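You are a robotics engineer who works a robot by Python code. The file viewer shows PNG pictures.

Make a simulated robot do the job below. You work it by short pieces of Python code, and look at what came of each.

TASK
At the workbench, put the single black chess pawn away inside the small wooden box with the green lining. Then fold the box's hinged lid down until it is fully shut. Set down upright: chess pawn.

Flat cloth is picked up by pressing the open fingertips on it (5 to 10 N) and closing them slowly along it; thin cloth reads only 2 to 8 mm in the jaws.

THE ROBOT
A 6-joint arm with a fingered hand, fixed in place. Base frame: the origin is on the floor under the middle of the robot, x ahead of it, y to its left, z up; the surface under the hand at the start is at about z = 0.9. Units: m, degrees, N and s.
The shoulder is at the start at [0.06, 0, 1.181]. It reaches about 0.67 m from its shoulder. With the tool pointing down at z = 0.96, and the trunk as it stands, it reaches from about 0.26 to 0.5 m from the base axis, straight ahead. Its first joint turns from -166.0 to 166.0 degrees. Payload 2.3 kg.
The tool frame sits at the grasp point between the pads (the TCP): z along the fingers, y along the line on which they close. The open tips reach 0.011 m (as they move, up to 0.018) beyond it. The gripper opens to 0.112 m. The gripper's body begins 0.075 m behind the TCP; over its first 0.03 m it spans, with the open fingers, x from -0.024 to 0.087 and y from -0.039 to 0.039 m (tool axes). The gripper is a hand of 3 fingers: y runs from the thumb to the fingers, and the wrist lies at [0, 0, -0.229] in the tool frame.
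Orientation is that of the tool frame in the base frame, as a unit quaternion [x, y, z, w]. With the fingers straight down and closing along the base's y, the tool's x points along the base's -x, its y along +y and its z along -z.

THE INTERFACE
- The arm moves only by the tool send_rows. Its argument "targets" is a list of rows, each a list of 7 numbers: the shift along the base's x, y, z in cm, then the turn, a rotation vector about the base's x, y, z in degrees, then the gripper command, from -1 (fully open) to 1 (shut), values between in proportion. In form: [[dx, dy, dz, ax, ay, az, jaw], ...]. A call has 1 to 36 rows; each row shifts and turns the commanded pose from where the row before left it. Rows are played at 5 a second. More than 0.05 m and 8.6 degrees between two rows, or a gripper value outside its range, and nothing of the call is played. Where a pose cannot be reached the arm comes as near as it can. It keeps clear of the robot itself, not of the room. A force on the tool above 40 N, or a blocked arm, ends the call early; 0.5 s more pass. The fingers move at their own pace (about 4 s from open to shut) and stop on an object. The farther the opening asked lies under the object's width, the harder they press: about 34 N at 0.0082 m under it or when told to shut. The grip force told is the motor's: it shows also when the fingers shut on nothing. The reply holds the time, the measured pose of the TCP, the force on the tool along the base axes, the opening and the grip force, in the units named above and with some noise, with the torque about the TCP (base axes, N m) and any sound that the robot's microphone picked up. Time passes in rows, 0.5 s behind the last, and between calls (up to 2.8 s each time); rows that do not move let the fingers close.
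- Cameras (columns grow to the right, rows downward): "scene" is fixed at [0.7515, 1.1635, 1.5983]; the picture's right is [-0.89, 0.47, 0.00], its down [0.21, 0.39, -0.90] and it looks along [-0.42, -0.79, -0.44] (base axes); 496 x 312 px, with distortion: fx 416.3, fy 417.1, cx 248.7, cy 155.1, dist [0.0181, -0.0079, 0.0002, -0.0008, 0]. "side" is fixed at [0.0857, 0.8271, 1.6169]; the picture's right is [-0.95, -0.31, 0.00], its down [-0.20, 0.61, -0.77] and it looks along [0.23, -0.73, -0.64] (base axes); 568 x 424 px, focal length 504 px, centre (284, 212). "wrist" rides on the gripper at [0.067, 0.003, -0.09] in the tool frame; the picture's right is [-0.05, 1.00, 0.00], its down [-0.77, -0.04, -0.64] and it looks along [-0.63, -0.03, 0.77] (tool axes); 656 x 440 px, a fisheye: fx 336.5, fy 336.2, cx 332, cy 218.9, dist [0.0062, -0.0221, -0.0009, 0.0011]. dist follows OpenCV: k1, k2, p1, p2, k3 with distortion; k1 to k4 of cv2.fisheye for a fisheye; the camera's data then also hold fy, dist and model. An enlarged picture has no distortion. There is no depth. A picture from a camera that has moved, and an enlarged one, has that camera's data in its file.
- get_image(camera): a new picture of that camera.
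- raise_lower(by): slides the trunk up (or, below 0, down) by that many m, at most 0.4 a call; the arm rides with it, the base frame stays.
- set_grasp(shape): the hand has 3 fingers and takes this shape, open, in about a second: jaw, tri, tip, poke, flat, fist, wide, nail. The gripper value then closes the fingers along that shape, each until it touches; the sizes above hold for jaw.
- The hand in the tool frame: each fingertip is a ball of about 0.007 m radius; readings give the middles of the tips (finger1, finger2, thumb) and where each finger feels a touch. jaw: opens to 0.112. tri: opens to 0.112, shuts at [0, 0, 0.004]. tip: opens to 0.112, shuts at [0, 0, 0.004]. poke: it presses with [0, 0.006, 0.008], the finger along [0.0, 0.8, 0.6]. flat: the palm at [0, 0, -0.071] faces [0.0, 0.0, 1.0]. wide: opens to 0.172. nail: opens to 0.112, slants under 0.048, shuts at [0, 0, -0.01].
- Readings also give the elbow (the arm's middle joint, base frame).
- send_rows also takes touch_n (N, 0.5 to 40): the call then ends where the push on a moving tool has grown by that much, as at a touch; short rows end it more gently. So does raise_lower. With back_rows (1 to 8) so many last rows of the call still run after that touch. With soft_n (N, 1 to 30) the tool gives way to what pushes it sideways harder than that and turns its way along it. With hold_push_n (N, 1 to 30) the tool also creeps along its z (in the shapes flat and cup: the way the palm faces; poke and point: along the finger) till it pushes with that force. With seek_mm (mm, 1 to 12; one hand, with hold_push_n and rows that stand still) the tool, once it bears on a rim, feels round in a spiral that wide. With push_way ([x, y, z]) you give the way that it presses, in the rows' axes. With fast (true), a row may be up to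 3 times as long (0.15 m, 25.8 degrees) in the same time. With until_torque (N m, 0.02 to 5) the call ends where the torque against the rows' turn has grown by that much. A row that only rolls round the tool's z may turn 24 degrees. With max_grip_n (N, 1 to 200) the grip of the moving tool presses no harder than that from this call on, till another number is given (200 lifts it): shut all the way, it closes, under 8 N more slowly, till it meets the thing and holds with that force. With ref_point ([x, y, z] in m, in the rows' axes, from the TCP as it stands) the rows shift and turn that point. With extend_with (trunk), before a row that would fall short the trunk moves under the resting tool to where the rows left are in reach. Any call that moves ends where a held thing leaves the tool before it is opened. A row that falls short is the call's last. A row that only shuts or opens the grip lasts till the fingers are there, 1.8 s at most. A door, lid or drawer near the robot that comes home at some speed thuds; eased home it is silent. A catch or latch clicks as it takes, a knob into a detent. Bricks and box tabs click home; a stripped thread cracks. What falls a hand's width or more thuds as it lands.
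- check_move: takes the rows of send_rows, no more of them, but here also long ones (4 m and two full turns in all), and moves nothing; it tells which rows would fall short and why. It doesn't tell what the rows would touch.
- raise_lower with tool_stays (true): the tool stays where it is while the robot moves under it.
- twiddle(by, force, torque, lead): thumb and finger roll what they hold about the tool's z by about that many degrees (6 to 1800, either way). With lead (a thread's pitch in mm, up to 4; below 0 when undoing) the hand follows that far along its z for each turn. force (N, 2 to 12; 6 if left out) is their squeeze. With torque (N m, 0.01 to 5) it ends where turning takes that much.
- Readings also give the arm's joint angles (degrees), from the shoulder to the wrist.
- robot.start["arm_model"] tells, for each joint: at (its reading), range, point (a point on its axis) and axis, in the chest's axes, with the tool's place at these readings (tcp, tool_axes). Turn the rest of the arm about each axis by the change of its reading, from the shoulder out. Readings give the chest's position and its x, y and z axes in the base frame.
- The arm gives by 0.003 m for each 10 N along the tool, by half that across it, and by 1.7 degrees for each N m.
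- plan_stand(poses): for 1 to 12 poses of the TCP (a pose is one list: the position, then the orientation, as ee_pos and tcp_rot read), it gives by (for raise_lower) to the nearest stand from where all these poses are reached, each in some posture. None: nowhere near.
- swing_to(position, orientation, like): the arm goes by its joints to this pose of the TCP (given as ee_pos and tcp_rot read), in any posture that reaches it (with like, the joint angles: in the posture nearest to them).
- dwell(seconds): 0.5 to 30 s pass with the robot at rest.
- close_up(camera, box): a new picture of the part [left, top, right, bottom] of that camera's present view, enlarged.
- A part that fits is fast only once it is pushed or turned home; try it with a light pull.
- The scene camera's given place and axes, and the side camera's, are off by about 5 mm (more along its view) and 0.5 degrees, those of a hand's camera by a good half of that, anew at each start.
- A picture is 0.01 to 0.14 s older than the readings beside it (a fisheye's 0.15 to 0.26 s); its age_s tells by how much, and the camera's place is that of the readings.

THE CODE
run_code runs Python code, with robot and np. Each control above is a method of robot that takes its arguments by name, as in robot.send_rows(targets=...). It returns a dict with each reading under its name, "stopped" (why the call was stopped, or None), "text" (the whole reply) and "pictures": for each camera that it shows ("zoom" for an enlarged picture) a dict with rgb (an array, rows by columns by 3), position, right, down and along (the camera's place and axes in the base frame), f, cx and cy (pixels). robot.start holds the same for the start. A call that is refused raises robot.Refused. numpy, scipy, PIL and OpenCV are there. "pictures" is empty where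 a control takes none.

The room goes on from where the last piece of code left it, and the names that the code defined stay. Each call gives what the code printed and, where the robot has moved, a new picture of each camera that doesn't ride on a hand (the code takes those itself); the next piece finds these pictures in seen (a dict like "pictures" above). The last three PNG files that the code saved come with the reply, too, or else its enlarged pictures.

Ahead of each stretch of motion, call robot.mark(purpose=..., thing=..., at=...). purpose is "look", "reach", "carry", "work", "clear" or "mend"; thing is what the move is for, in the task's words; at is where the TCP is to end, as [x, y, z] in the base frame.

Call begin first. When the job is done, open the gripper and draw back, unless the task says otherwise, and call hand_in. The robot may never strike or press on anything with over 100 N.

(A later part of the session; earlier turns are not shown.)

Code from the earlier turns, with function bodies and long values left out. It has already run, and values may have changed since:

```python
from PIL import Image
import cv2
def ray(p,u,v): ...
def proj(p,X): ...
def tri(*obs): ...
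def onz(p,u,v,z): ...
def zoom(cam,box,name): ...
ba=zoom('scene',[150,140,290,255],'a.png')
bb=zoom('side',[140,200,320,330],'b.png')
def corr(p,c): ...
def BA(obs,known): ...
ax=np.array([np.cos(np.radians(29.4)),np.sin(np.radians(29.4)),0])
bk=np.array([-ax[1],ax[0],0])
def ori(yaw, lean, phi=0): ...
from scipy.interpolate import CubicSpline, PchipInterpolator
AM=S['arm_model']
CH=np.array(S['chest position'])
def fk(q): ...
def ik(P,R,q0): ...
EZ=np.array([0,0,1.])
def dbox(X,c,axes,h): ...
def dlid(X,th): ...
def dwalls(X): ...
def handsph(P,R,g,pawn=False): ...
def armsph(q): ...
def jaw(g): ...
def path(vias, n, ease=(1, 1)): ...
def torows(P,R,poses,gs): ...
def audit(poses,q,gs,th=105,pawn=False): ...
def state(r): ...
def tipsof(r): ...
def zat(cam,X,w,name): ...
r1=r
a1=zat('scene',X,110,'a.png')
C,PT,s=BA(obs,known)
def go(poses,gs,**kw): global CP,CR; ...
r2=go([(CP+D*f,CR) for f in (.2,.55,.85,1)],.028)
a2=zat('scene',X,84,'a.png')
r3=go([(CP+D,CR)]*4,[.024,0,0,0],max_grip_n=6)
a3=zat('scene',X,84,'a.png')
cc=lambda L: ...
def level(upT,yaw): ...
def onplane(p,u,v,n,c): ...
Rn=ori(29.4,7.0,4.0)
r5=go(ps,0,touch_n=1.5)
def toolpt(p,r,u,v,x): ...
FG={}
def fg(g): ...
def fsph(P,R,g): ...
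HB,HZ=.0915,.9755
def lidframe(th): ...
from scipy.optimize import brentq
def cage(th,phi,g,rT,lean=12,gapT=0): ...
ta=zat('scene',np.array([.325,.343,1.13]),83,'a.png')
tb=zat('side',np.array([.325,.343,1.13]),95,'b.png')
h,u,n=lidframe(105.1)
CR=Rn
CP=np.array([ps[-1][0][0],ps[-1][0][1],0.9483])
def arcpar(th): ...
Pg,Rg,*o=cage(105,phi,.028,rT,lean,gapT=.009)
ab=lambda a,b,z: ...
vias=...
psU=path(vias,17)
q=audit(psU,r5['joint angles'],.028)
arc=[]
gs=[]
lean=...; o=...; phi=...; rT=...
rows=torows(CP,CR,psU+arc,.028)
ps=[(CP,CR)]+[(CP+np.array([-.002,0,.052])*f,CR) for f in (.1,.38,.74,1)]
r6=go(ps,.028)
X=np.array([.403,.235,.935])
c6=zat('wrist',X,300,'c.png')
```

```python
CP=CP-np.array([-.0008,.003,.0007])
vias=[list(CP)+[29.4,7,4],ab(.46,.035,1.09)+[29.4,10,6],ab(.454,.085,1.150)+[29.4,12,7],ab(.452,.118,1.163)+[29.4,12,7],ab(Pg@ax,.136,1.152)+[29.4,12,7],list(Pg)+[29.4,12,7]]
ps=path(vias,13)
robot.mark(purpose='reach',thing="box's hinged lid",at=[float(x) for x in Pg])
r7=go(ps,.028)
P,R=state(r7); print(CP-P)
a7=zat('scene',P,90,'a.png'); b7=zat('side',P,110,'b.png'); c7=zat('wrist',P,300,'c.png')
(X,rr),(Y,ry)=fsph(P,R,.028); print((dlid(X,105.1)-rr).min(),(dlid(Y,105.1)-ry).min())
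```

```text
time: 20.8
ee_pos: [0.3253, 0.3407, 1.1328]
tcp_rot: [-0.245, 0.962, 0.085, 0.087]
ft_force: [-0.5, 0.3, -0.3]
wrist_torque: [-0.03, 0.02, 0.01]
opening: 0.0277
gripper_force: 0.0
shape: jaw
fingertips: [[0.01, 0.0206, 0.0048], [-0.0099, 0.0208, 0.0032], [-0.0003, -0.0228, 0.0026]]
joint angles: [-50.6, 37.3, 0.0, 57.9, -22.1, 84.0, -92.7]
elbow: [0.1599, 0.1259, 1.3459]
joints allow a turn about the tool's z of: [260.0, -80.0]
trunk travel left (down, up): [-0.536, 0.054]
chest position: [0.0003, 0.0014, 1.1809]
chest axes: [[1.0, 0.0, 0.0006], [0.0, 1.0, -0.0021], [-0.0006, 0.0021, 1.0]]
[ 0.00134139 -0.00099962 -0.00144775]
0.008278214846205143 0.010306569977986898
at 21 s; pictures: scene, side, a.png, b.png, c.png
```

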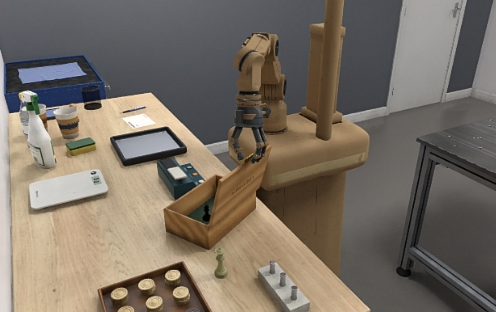

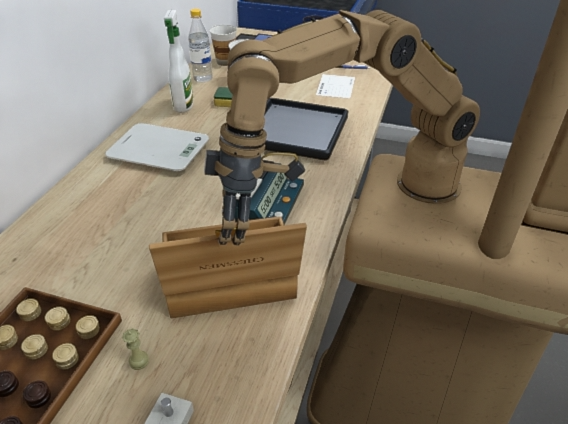

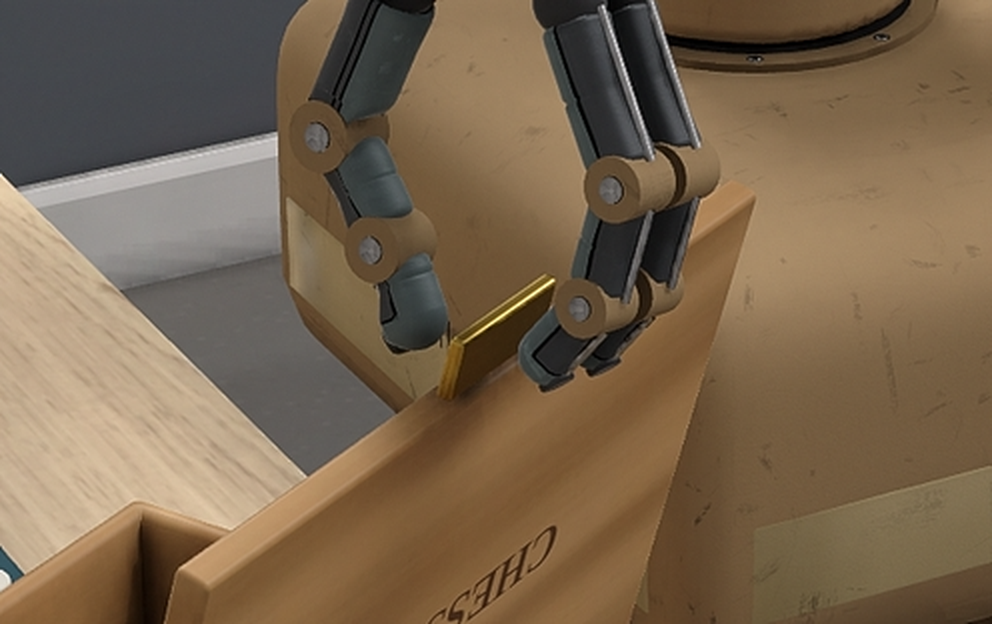

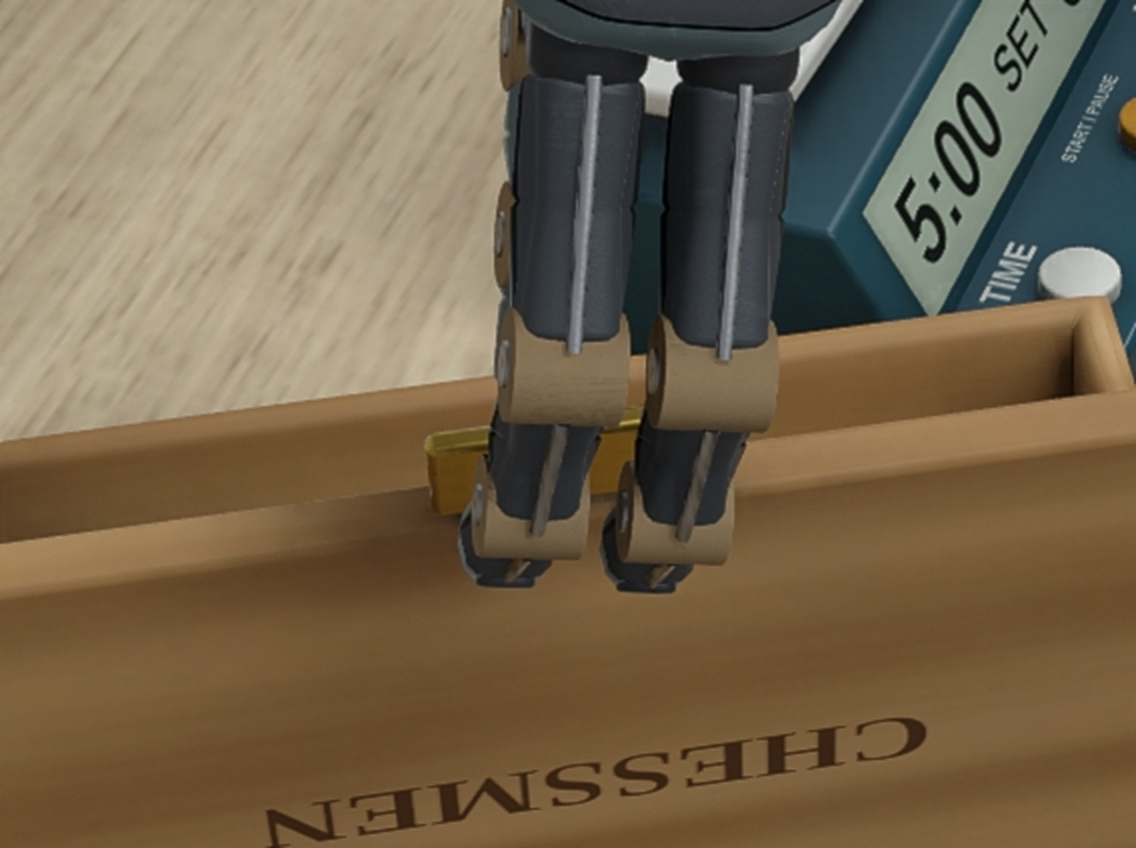

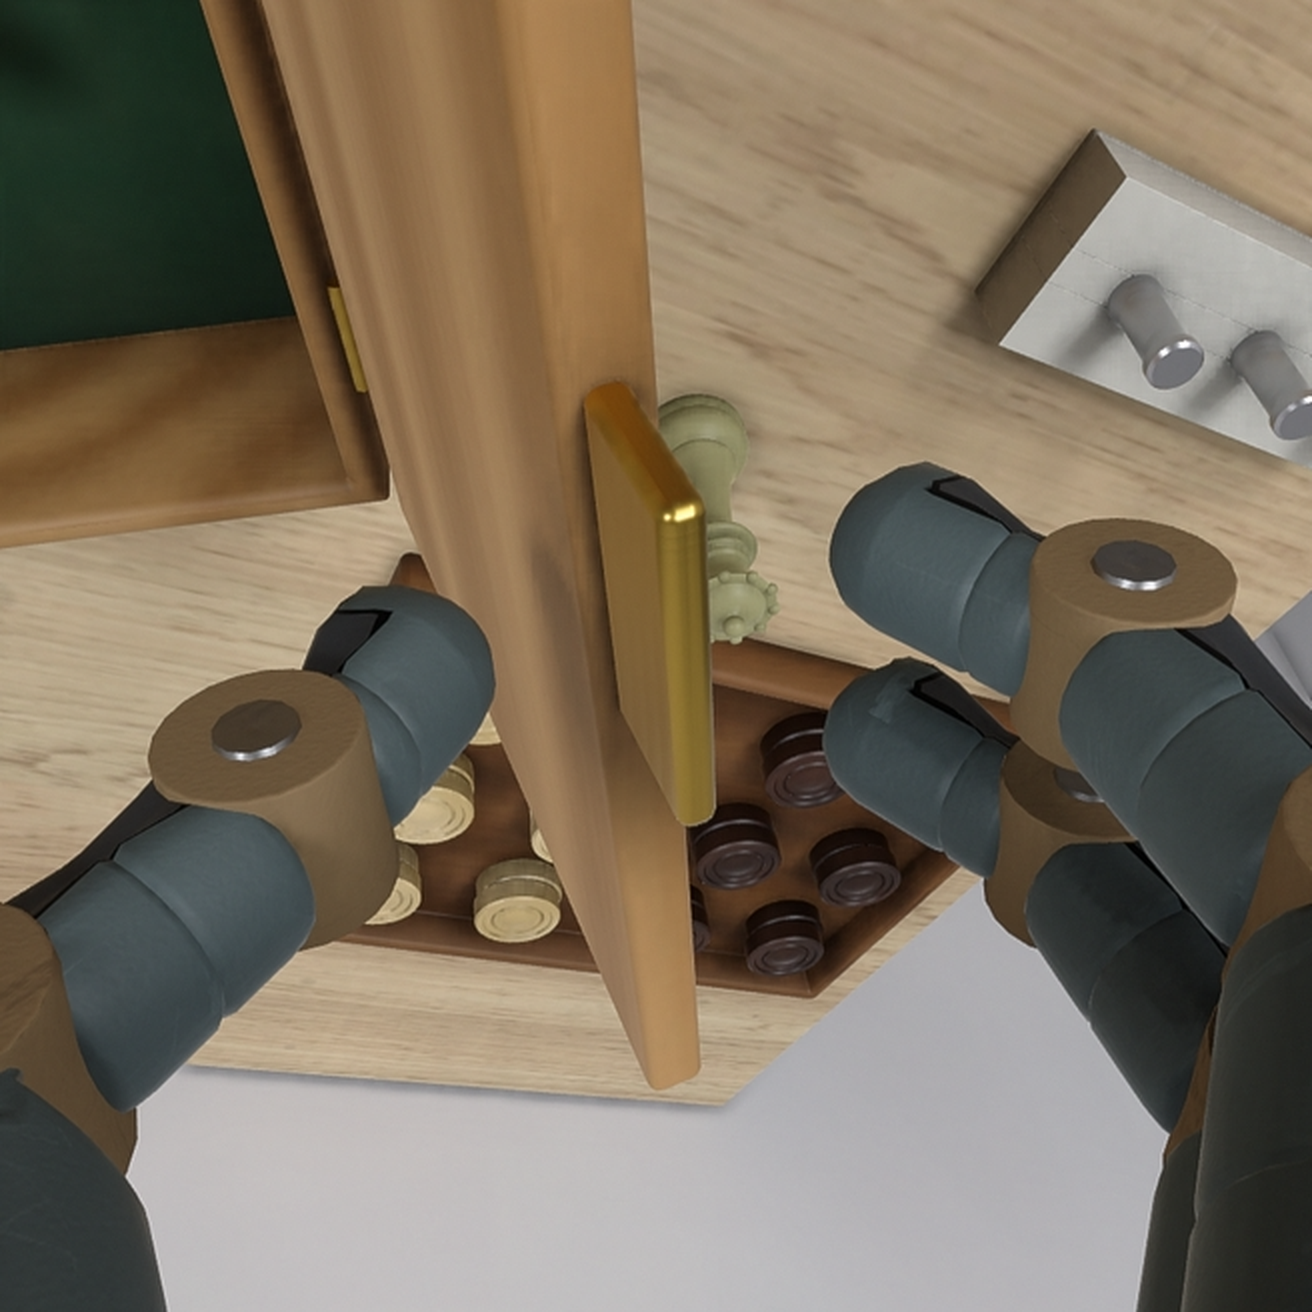

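```python
def arcpar(th):
    phi=np.interp(th,[0,20,105],[42,38,7]); lean=np.interp(th,[0,105],[7,12]); rT=np.interp(th,[0,8,20,50,105],[.1605,.160,.155,.152,.148])
    return phi,lean,rT
steps=[0,1,2,3,3.5,4,4,4,4.5]+[5]*11+[3.5,2.5]
ths=105-np.cumsum(steps); print(ths)
arc=[];gs=[]
for i,th in enumerate(ths):
    phi,lean,rT=arcpar(th); g=.015 if th>58 else .020 if th>38 else .026
    P_,R_,*o=cage(th,phi,g,rT,lean,gapT=.003 if i==0 else .002 if i==1 else 0); arc.append((P_,R_)); gs.append(g); print(th,g,np.round(o,4))
fin=[]
for th in (14,10,7,4,2,0):
    phi,lean,rT=arcpar(th); P_,R_,*o=cage(th,phi,.03,rT,lean); fin.append((P_,R_)); print(th,np.round(o,4))
print(ik(*fin[-1],r7['joint angles']))
print(robot.check_move(targets=torows(CP,CR,arc+fin,gs+[.03]*6))['text'])
```

```text
[105.  104.  102.   99.   95.5  91.5  87.5  83.5  79.   74.   69.   64.
  59.   54.   49.   44.   39.   34.   29.   24.   20.5  18. ]
105.0 0.015 [-0.0105  0.0033  0.1421  0.1561]
104.0 0.015 [-0.0095  0.0044  0.1421  0.1559]
102.0 0.015 [-0.0075  0.0066  0.1421  0.1554]
99.0 0.015 [-0.0075  0.0068  0.1423  0.1547]
95.5 0.015 [-0.0075  0.0068  0.1425  0.1539]
91.5 0.015 [-0.0075  0.0068  0.1426  0.1529]
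87.5 0.015 [-0.0075  0.0069  0.1424  0.1519]
83.5 0.015 [-0.0075  0.0069  0.142   0.151 ]
79.0 0.015 [-0.0075  0.0068  0.1416  0.1499]
74.0 0.015 [-0.0075  0.0068  0.1411  0.1486]
69.0 0.015 [-0.0075  0.0068  0.1407  0.1474]
64.0 0.015 [-0.0075  0.0065  0.1402  0.1462]
59.0 0.015 [-0.0075  0.0062  0.1314  0.145 ]
54.0 0.02 [-0.0075  0.0108  0.1203  0.1429]
49.0 0.02 [-0.0074  0.0103  0.109   0.1415]
44.0 0.02 [-0.0073  0.0098  0.0975  0.1403]
39.0 0.02 [-0.0072  0.0092  0.0859  0.139 ]
34.0 0.026 [-0.007   0.0141  0.0741  0.1355]
29.0 0.026 [-0.0068  0.0132  0.0623  0.1341]
24.0 0.026 [-0.0071  0.0118  0.0499  0.1327]
20.5 0.026 [-0.0076  0.0105  0.0407  0.1318]
18.0 0.026 [-0.0079  0.0094  0.0342  0.1316]
14 [-0.0086  0.0105  0.0238  0.1291]
10 [-0.0088  0.0087  0.0146  0.1289]
7 [-0.0089  0.0073  0.0086  0.1285]
4 [-0.0093  0.0056  0.0045  0.1274]
2 [-0.0096  0.0043  0.0042  0.1268]
0 [-0.0099  0.0031  0.0041  0.1261]
(array([  -3.89330437,   65.97035948,    0.        ,   58.40333523,
         16.65160701,   88.32368026, -157.72287081]), np.float64(1.2867111862001073e-13))
every row is in reach
fingertips at the last pose, as now bent (base frame): [[0.402, 0.187, 0.994], [0.421, 0.195, 0.997], [0.428, 0.162, 0.968]]
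at 21 s; pictures: scene, side
```

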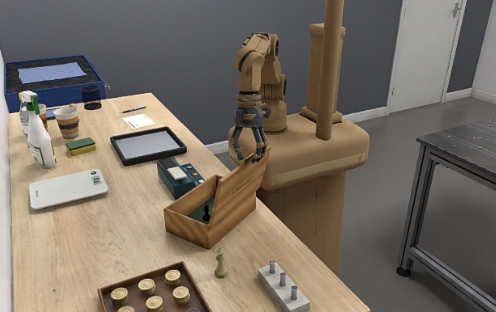

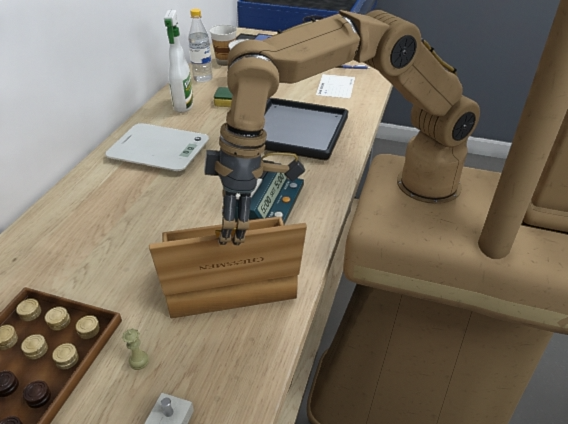

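```python
arc=[];gs=[]
for i,th in enumerate(ths):
    phi,lean,rT=arcpar(th); g=.015 if th>50 else .022
    P_,R_,*o=cage(th,phi,g,rT,lean,gapT=.003 if i==0 else .002 if i==1 else 0); arc.append((P_,R_)); gs.append(g)
robot.mark(purpose='work',thing="box's hinged lid",at=[float(x) for x in fin[-1][0]])
r8=go(arc,gs)
P,R=state(r8); print(CP-P)
a8=zat('scene',ax*.47+bk*0+EZ*.98,130,'a.png'); b8=zat('side',P,150,'b.png'); c8=zat('wrist',P,330,'c.png')
```

```text
time: 25.6
ee_pos: [0.418, 0.1819, 1.0333]
tcp_rot: [-0.217, 0.918, 0.332, -0.02]
ft_force: [0.0, 0.1, -0.5]
wrist_torque: [0.01, 0.02, 0.03]
opening: 0.0204
gripper_force: 0.3
shape: jaw
fingertips: [[0.0102, 0.0173, 0.0052], [-0.0114, 0.0166, 0.004], [-0.0001, -0.0181, 0.0042]]
touch: [-, -, [-0.0004, -0.0171, -0.009]]
joint angles: [-6.0, 54.4, 0.0, 65.3, 14.5, 87.4, -152.5]
elbow: [0.2614, 0.0196, 1.2904]
joints allow a turn about the tool's z of: [320.0, -20.0]
trunk travel left (down, up): [-0.536, 0.054]
chest position: [-0.0001, 0.0013, 1.1815]
chest axes: [[1.0, 0.0, 0.0], [0.0, 1.0, -0.0014], [0.0, 0.0014, 1.0]]
[-0.00173223 -0.00079664 -0.00302707]
at 26 s; pictures: scene, side, a.png, b.png, c.png
```

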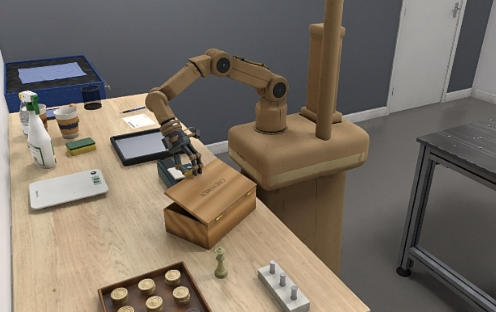

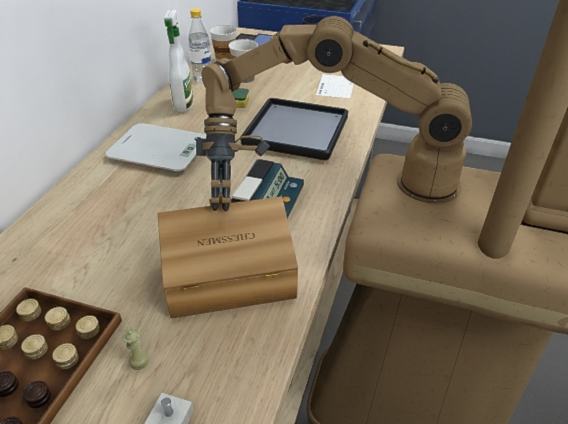

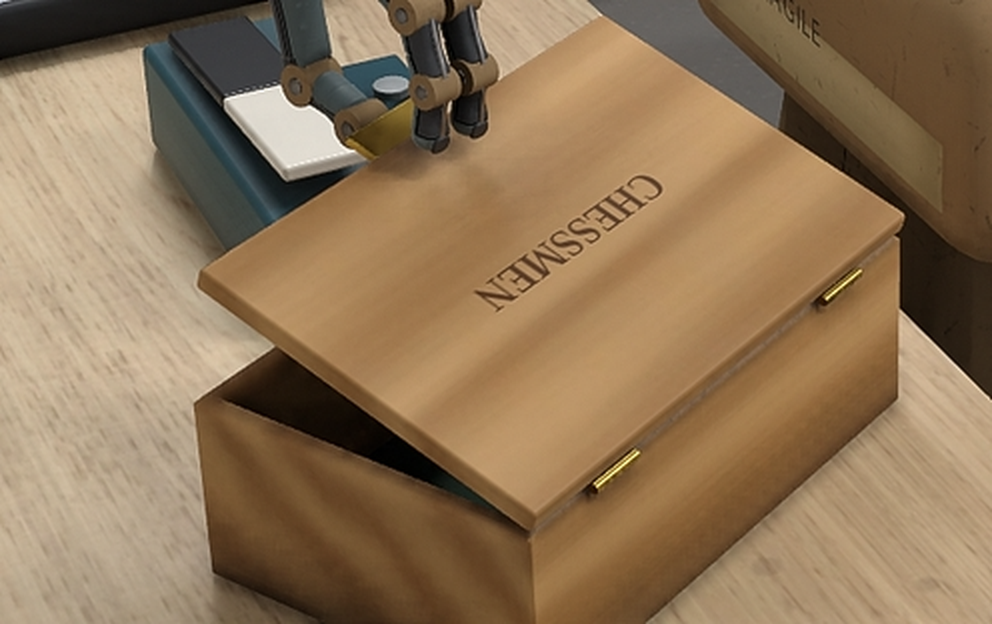

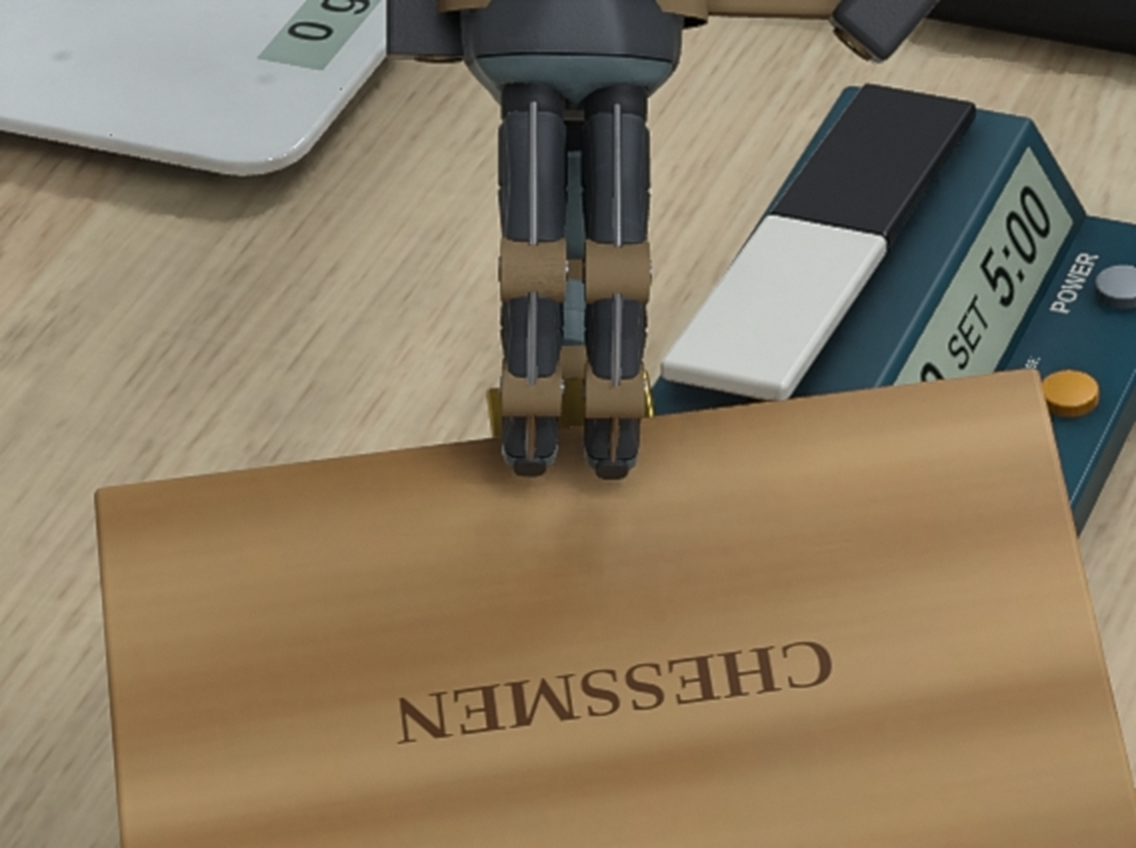

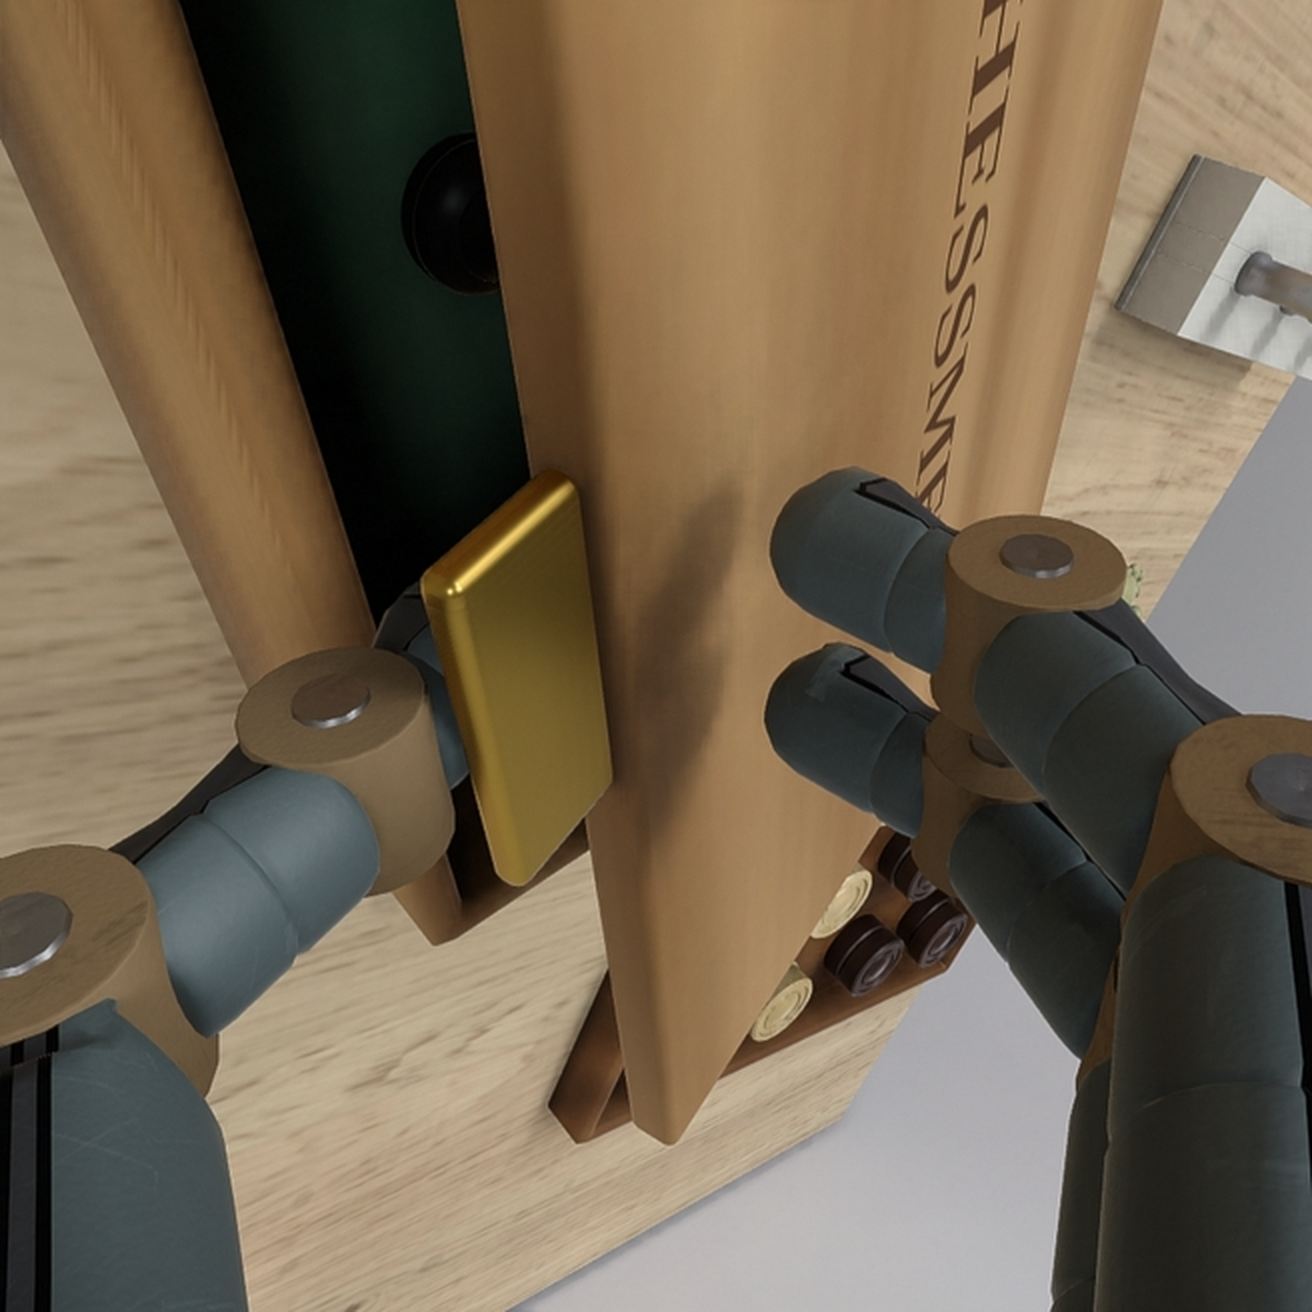

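```python
for u,v in((0,145),(245,685),(435,945)):
    X=onz(corr(c8,C),u,v,.9745); print(round(X@ax,4),round(X@bk,4))
print('tab',[ (round(x@bk,4),round(x[2],4)) for x in (onplane(c8,436,588,ax,.4322),onplane(c8,510,885,ax,.4712))])
print('thumb',[(round(t@ax,4),round(t@bk,4),round(t[2],4)) for t in tipsof(r8)])
print('pawn base',onz(corr(c8,C),468,210,.909),onz(corr(c6,C),680,678,.909))
for p,r_ in fin: 
    t=p+r_.apply([0,-.0225,.0032]); print(round(t@bk,4),round(t[2],4))
print((P-CP)@bk)
```

```text
0.4158 -0.072
0.4854 -0.0719
0.5645 -0.0599
tab [(np.float64(-0.0662), np.float64(1.0331)), (np.float64(-0.0661), np.float64(1.0329))]
thumb [(np.float64(0.4441), np.float64(-0.0291), np.float64(1.0388)), (np.float64(0.4653), np.float64(-0.0322), np.float64(1.0417)), (np.float64(0.4541), np.float64(-0.0584), np.float64(1.0189))]
pawn base [0.4049 0.237  0.909 ] [0.4055 0.2388 0.909 ]
-0.0634 1.0052
-0.0668 0.9945
-0.0685 0.9862
-0.069 0.9774
-0.0691 0.9715
-0.069 0.9656
-0.00015631548627236563
at 26 s; pictures: none, as the robot has not moved
```

```python
fin=[];gs=[]
for th in (16.5,15,13.5,12,10.5,9,7.5,6,4.5,3,1.8,0.8,0):
    phi,lean,rT=arcpar(th); rT+=np.interp(th,[8,18],[.002,0]); g=.025 if th>11 else .029
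    P_,R_,*o=cage(th,phi,g,rT,lean); fin.append((P_,R_)); gs.append(g)
print(np.round(o,4))
for k in range(1,8): fin.append((P_-EZ*.0017*k,R_)); gs.append(g)
robot.mark(purpose='work',thing="box's hinged lid",at=[float(x) for x in P_-EZ*.003])
r9=go(fin,gs,touch_n=3.5)
P,R=state(r9); print(P_-P,[t.round(4) for t in tipsof(r9)])
a9=zat('scene',ax*.47+bk*0+EZ*.97,130,'a.png'); c9=zat('wrist',P,330,'c.png')
```

```text
[-0.0087  0.0036  0.0061  0.1288]
time: 29.9
ee_pos: [0.422, 0.1714, 0.98]
tcp_rot: [-0.214, 0.907, 0.362, -0.034]
ft_force: [-0.3, 0.5, 0.3]
wrist_torque: [0.03, 0.01, -0.01]
opening: 0.0292
gripper_force: 0.0
shape: jaw
fingertips: [[0.0094, 0.0214, 0.004], [-0.0089, 0.0205, 0.0035], [0.0002, -0.022, 0.0039]]
touch: [[0.0119, 0.0206, 0.012], -, -]
joint angles: [-3.2, 66.5, 0.0, 58.4, 16.8, 88.4, -158.5]
elbow: [0.2806, 0.0126, 1.2448]
joints allow a turn about the tool's z of: [330.0, -10.0]
trunk travel left (down, up): [-0.536, 0.054]
chest position: [-0.0003, 0.0013, 1.1814]
chest axes: [[1.0, 0.0, 0.0002], [0.0, 1.0, -0.0013], [-0.0002, 0.0013, 1.0]]
stopped in row 19: the force on the tool changed by as much as was asked; the commanded pose now lies on the row's line, as far along as the tool got
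[-0.00067953  0.00083296  0.00388595] [array([0.4048, 0.1839, 0.9905]), array([0.4219, 0.1906, 0.992 ]), array([0.429 , 0.1596, 0.9624])]
at 30 s; pictures: scene, side, a.png, c.png
```

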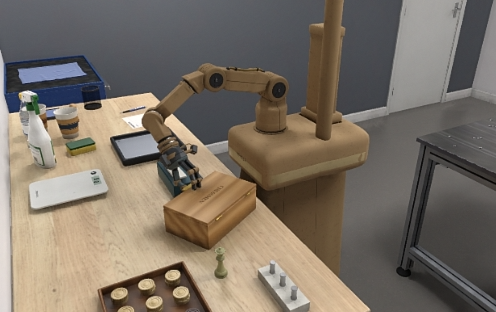

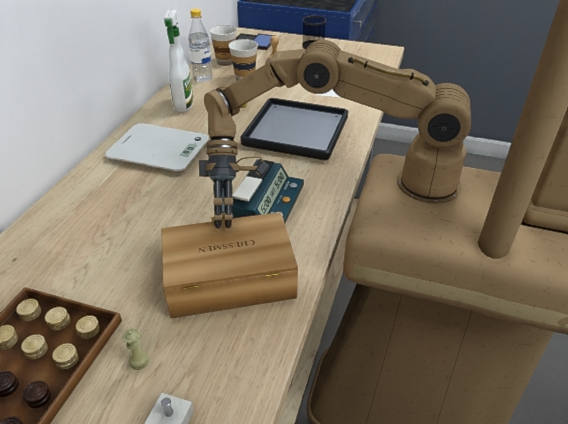

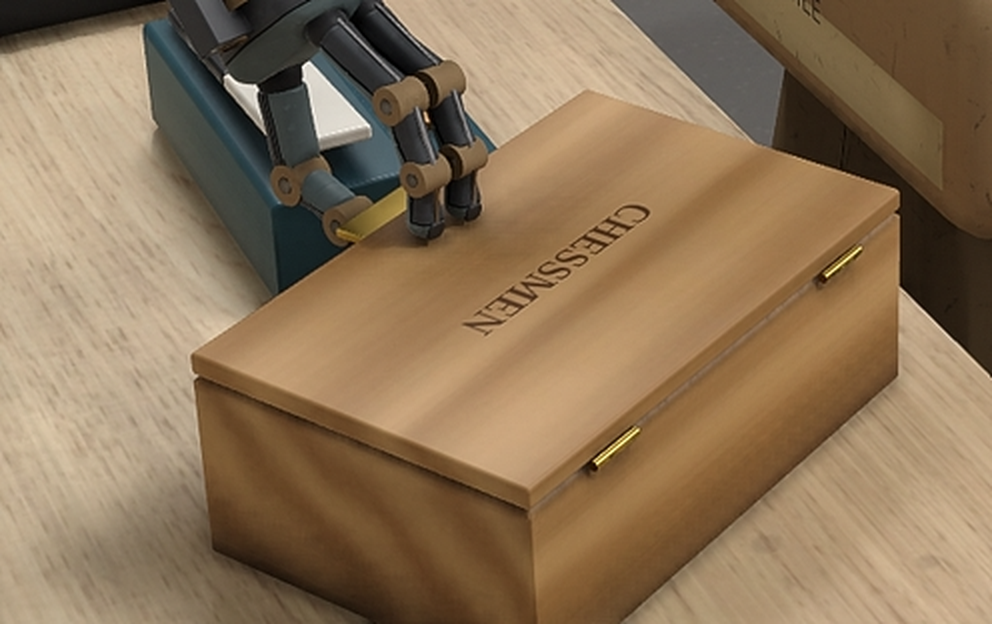

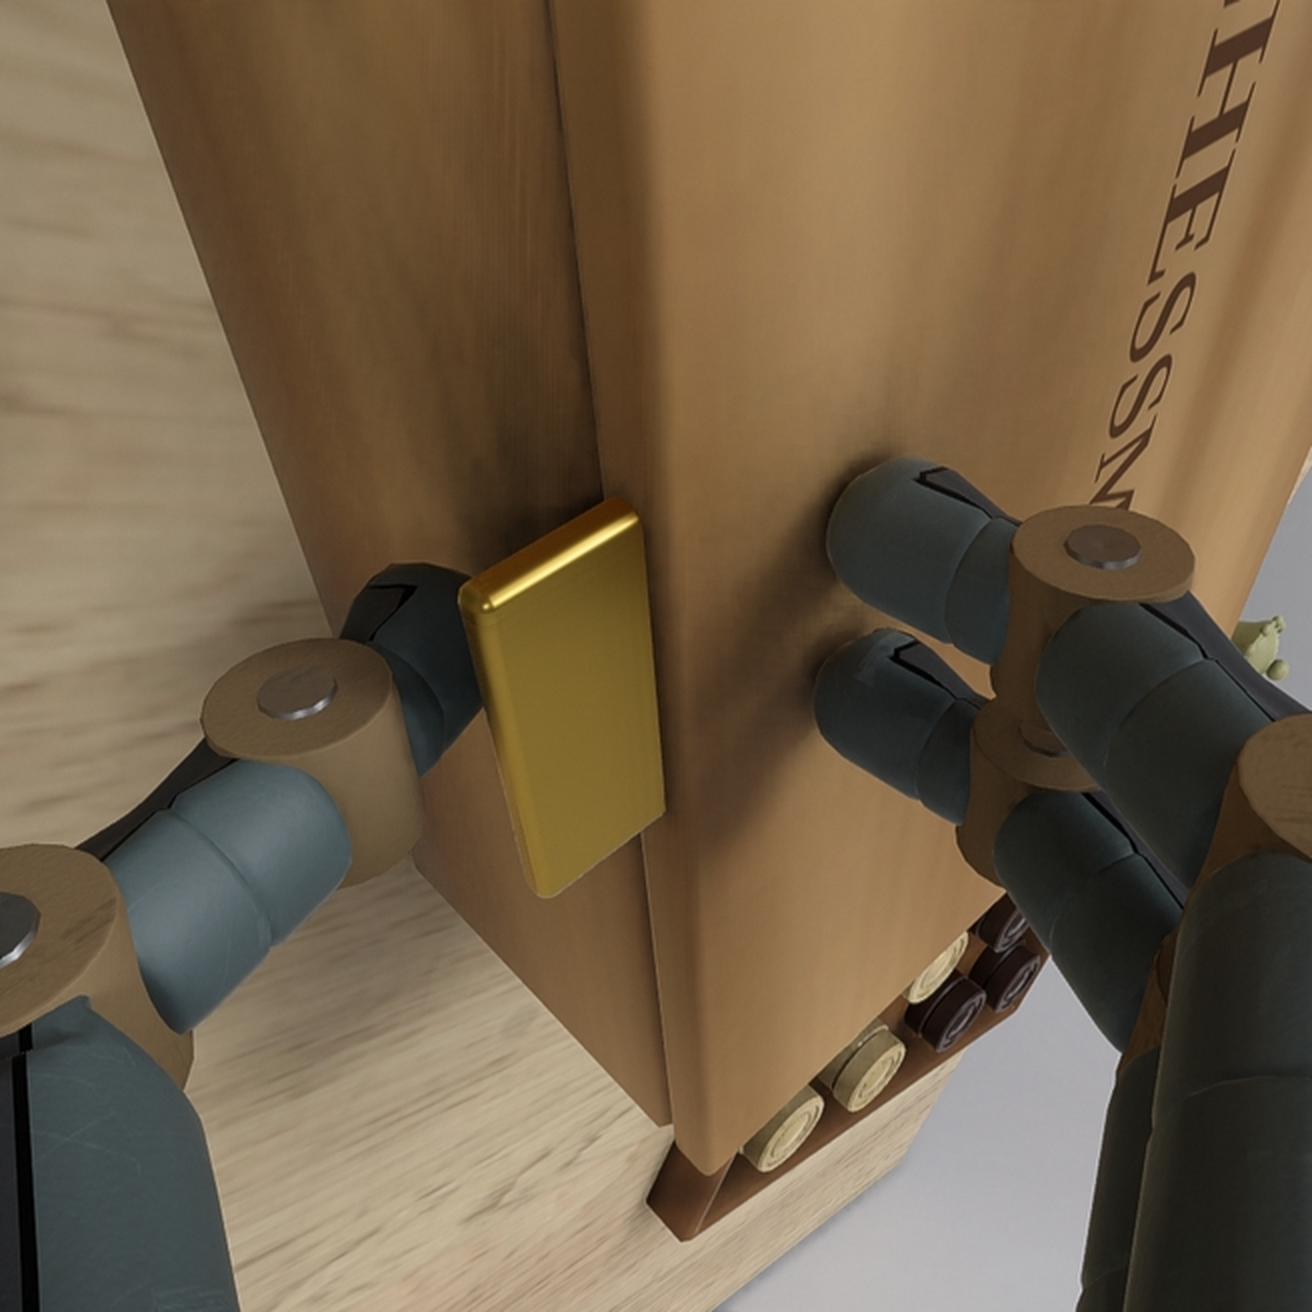

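```python
CP,CR=state(r9); CR=R_
f=-bk
vias=[list(CP)+[29.4,7,42],list(CP+f*.012+EZ*.004)+[29.4,7,42],list(CP+f*.023+EZ*.016)+[29.4,7.5,40],list(CP+f*.024+EZ*.055-ax*.008)+[29.4,9,33],list(CP+f*.01+EZ*.135-ax*.04)+[29.4,10,20]]
V=np.array(vias); t=np.r_[0,np.cumsum(np.linalg.norm(np.diff(V[:,:3],axis=0),axis=1))]; co=PchipInterpolator(t,V)
w=np.cumsum([4,7,9,11,15,20,24,24,22,14,6]); psO=[(co(x)[:3],ori(*co(x)[3:])) for x in w/w[-1]*t[-1]]
gO=[.029]*4+[.112]*7
for i,(p,r_) in enumerate(psO):
    g=min(.112,.029+.0056*max(0,i-3))
    (X,rr),(Y,ry)=fsph(p,r_,g); Hs,hr=handsph(p,r_,g); Z=np.vstack([X,Hs]); rz=np.r_[rr,hr]
    dc=np.minimum(dbox(Z,np.array([.395,.01,.927]),np.eye(3),np.array([.056,.083,.028])),dbox(Z,np.array([.422,.01,.95]),np.eye(3),np.array([.022,.073,.022])))-rz
    print(p.round(3),'thumb %.4f fingers %.4f clock %.3f reach %.3f'%((dlid(X,0)-rr).min(),(dlid(Y,0)-ry).min(),dc.min(),np.linalg.norm(p+r_.apply([0,0,-.229])-CH-AM['point'][1])))
print(robot.check_move(targets=torows(CP,CR,psO,gO))['text'])
```

```text
[0.424 0.168 0.981] thumb 0.0051 fingers 0.0006 clock 0.023 reach 0.417
[0.427 0.162 0.983] thumb 0.0059 fingers 0.0030 clock 0.020 reach 0.420
[0.431 0.156 0.989] thumb 0.0085 fingers 0.0081 clock 0.018 reach 0.422
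[0.433 0.151 0.998] thumb 0.0131 fingers 0.0167 clock 0.023 reach 0.419
[0.432 0.149 1.012] thumb 0.0206 fingers 0.0316 clock 0.035 reach 0.412
[0.427 0.147 1.032] thumb 0.0354 fingers 0.0506 clock 0.054 reach 0.401
[0.421 0.145 1.055] thumb 0.0560 fingers 0.0717 clock 0.070 reach 0.392
[0.412 0.144 1.077] thumb 0.0776 fingers 0.0923 clock 0.088 reach 0.383
[0.403 0.143 1.097] thumb 0.0980 fingers 0.1109 clock 0.106 reach 0.376
[0.395 0.143 1.11 ] thumb 0.1112 fingers 0.1225 clock 0.117 reach 0.373
[0.392 0.143 1.115] thumb 0.1163 fingers 0.1274 clock 0.121 reach 0.371
every row is in reach
fingertips at the last pose, as now bent (base frame): [[0.372, 0.159, 1.117], [0.39, 0.167, 1.12], [0.401, 0.128, 1.103]]
at 30 s; pictures: scene, side
```

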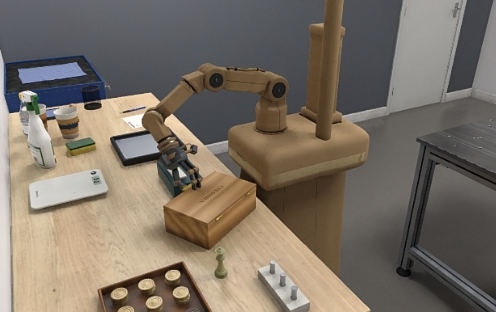

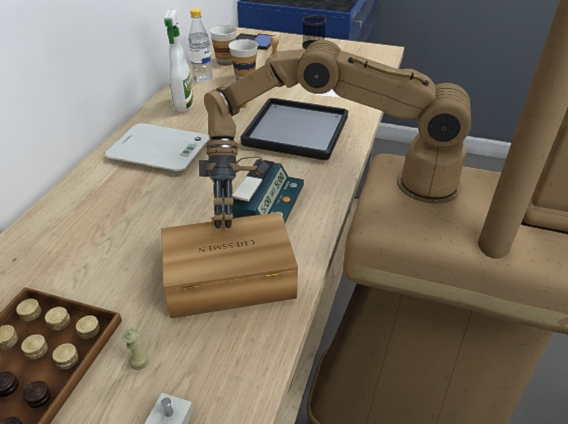

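```python
robot.mark(purpose='clear',thing="box's hinged lid",at=[float(x) for x in psO[-1][0]])
r10=go(psO,gO)
a10=zat('scene',ax*.47+bk*0+EZ*.96,130,'a.png'); b10=zat('side',np.array([.38,.16,.96]),230,'b.png')
w=robot.get_image(camera='wrist')['pictures']['wrist']; Image.fromarray(w['rgb']).resize((1312,880),Image.LANCZOS).save('c.png')
```

```text
time: 32.5
ee_pos: [0.3898, 0.1435, 1.1142]
tcp_rot: [-0.232, 0.953, 0.191, 0.04]
ft_force: [0.3, 0.4, 0.3]
wrist_torque: [-0.01, 0.0, 0.02]
opening: 0.1107
gripper_force: 0.0
shape: jaw
fingertips: [[0.01, 0.0616, 0.0038], [-0.01, 0.063, 0.004], [0.0001, -0.0637, 0.0027]]
joint angles: [-9.3, 26.8, 0.0, 83.9, 1.2, 80.7, -140.0]
elbow: [0.1881, 0.0214, 1.3724]
joints allow a turn about the tool's z of: [310.0, -30.0]
trunk travel left (down, up): [-0.536, 0.054]
chest position: [-0.0005, 0.0013, 1.1815]
chest axes: [[1.0, 0.0, 0.0003], [0.0, 1.0, -0.0014], [-0.0003, 0.0014, 1.0]]
at 32 s; pictures: scene, side, a.png, b.png, c.png
```

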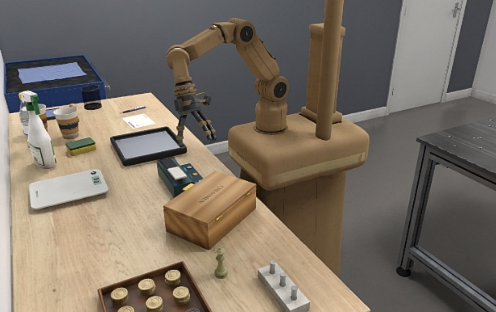

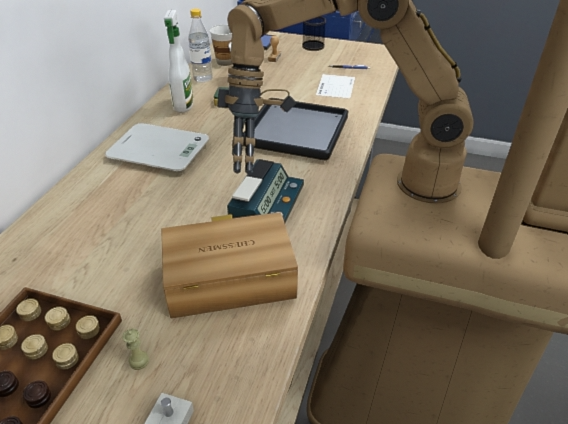

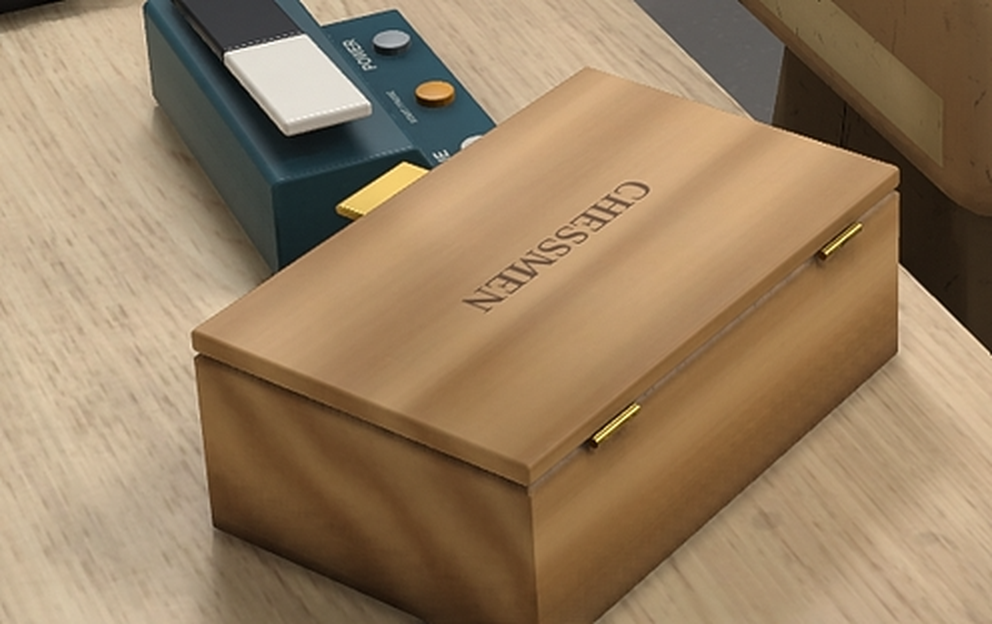

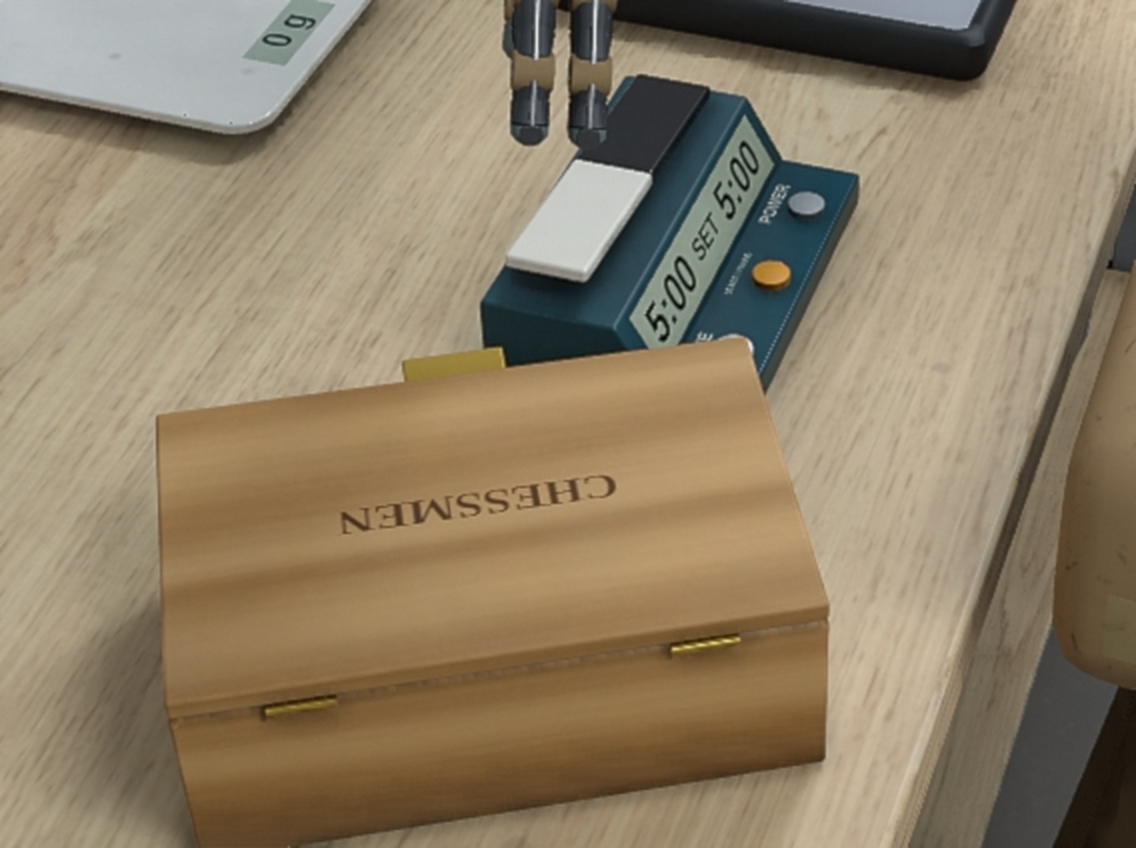

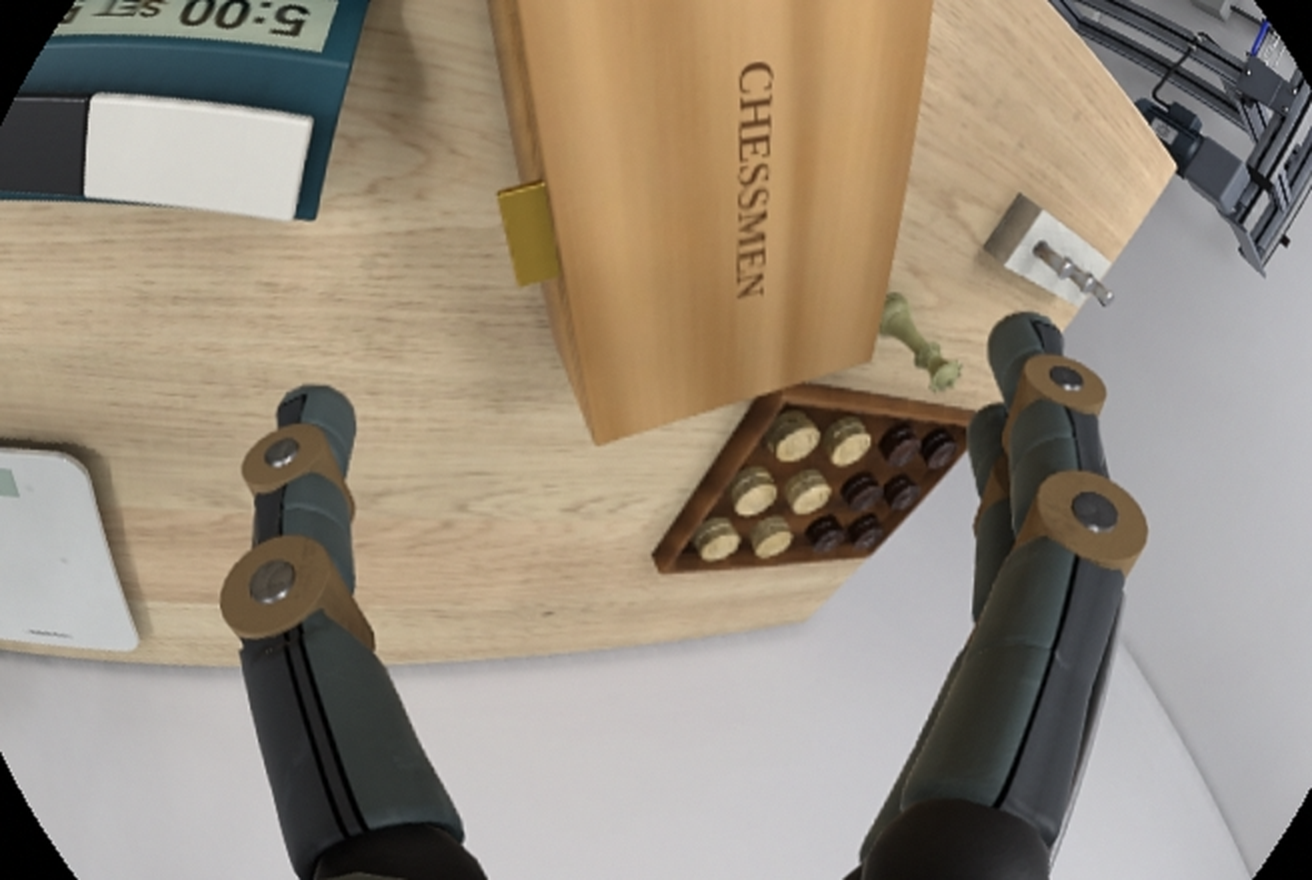

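Request:
hand_in()

```text
Handed in.
```

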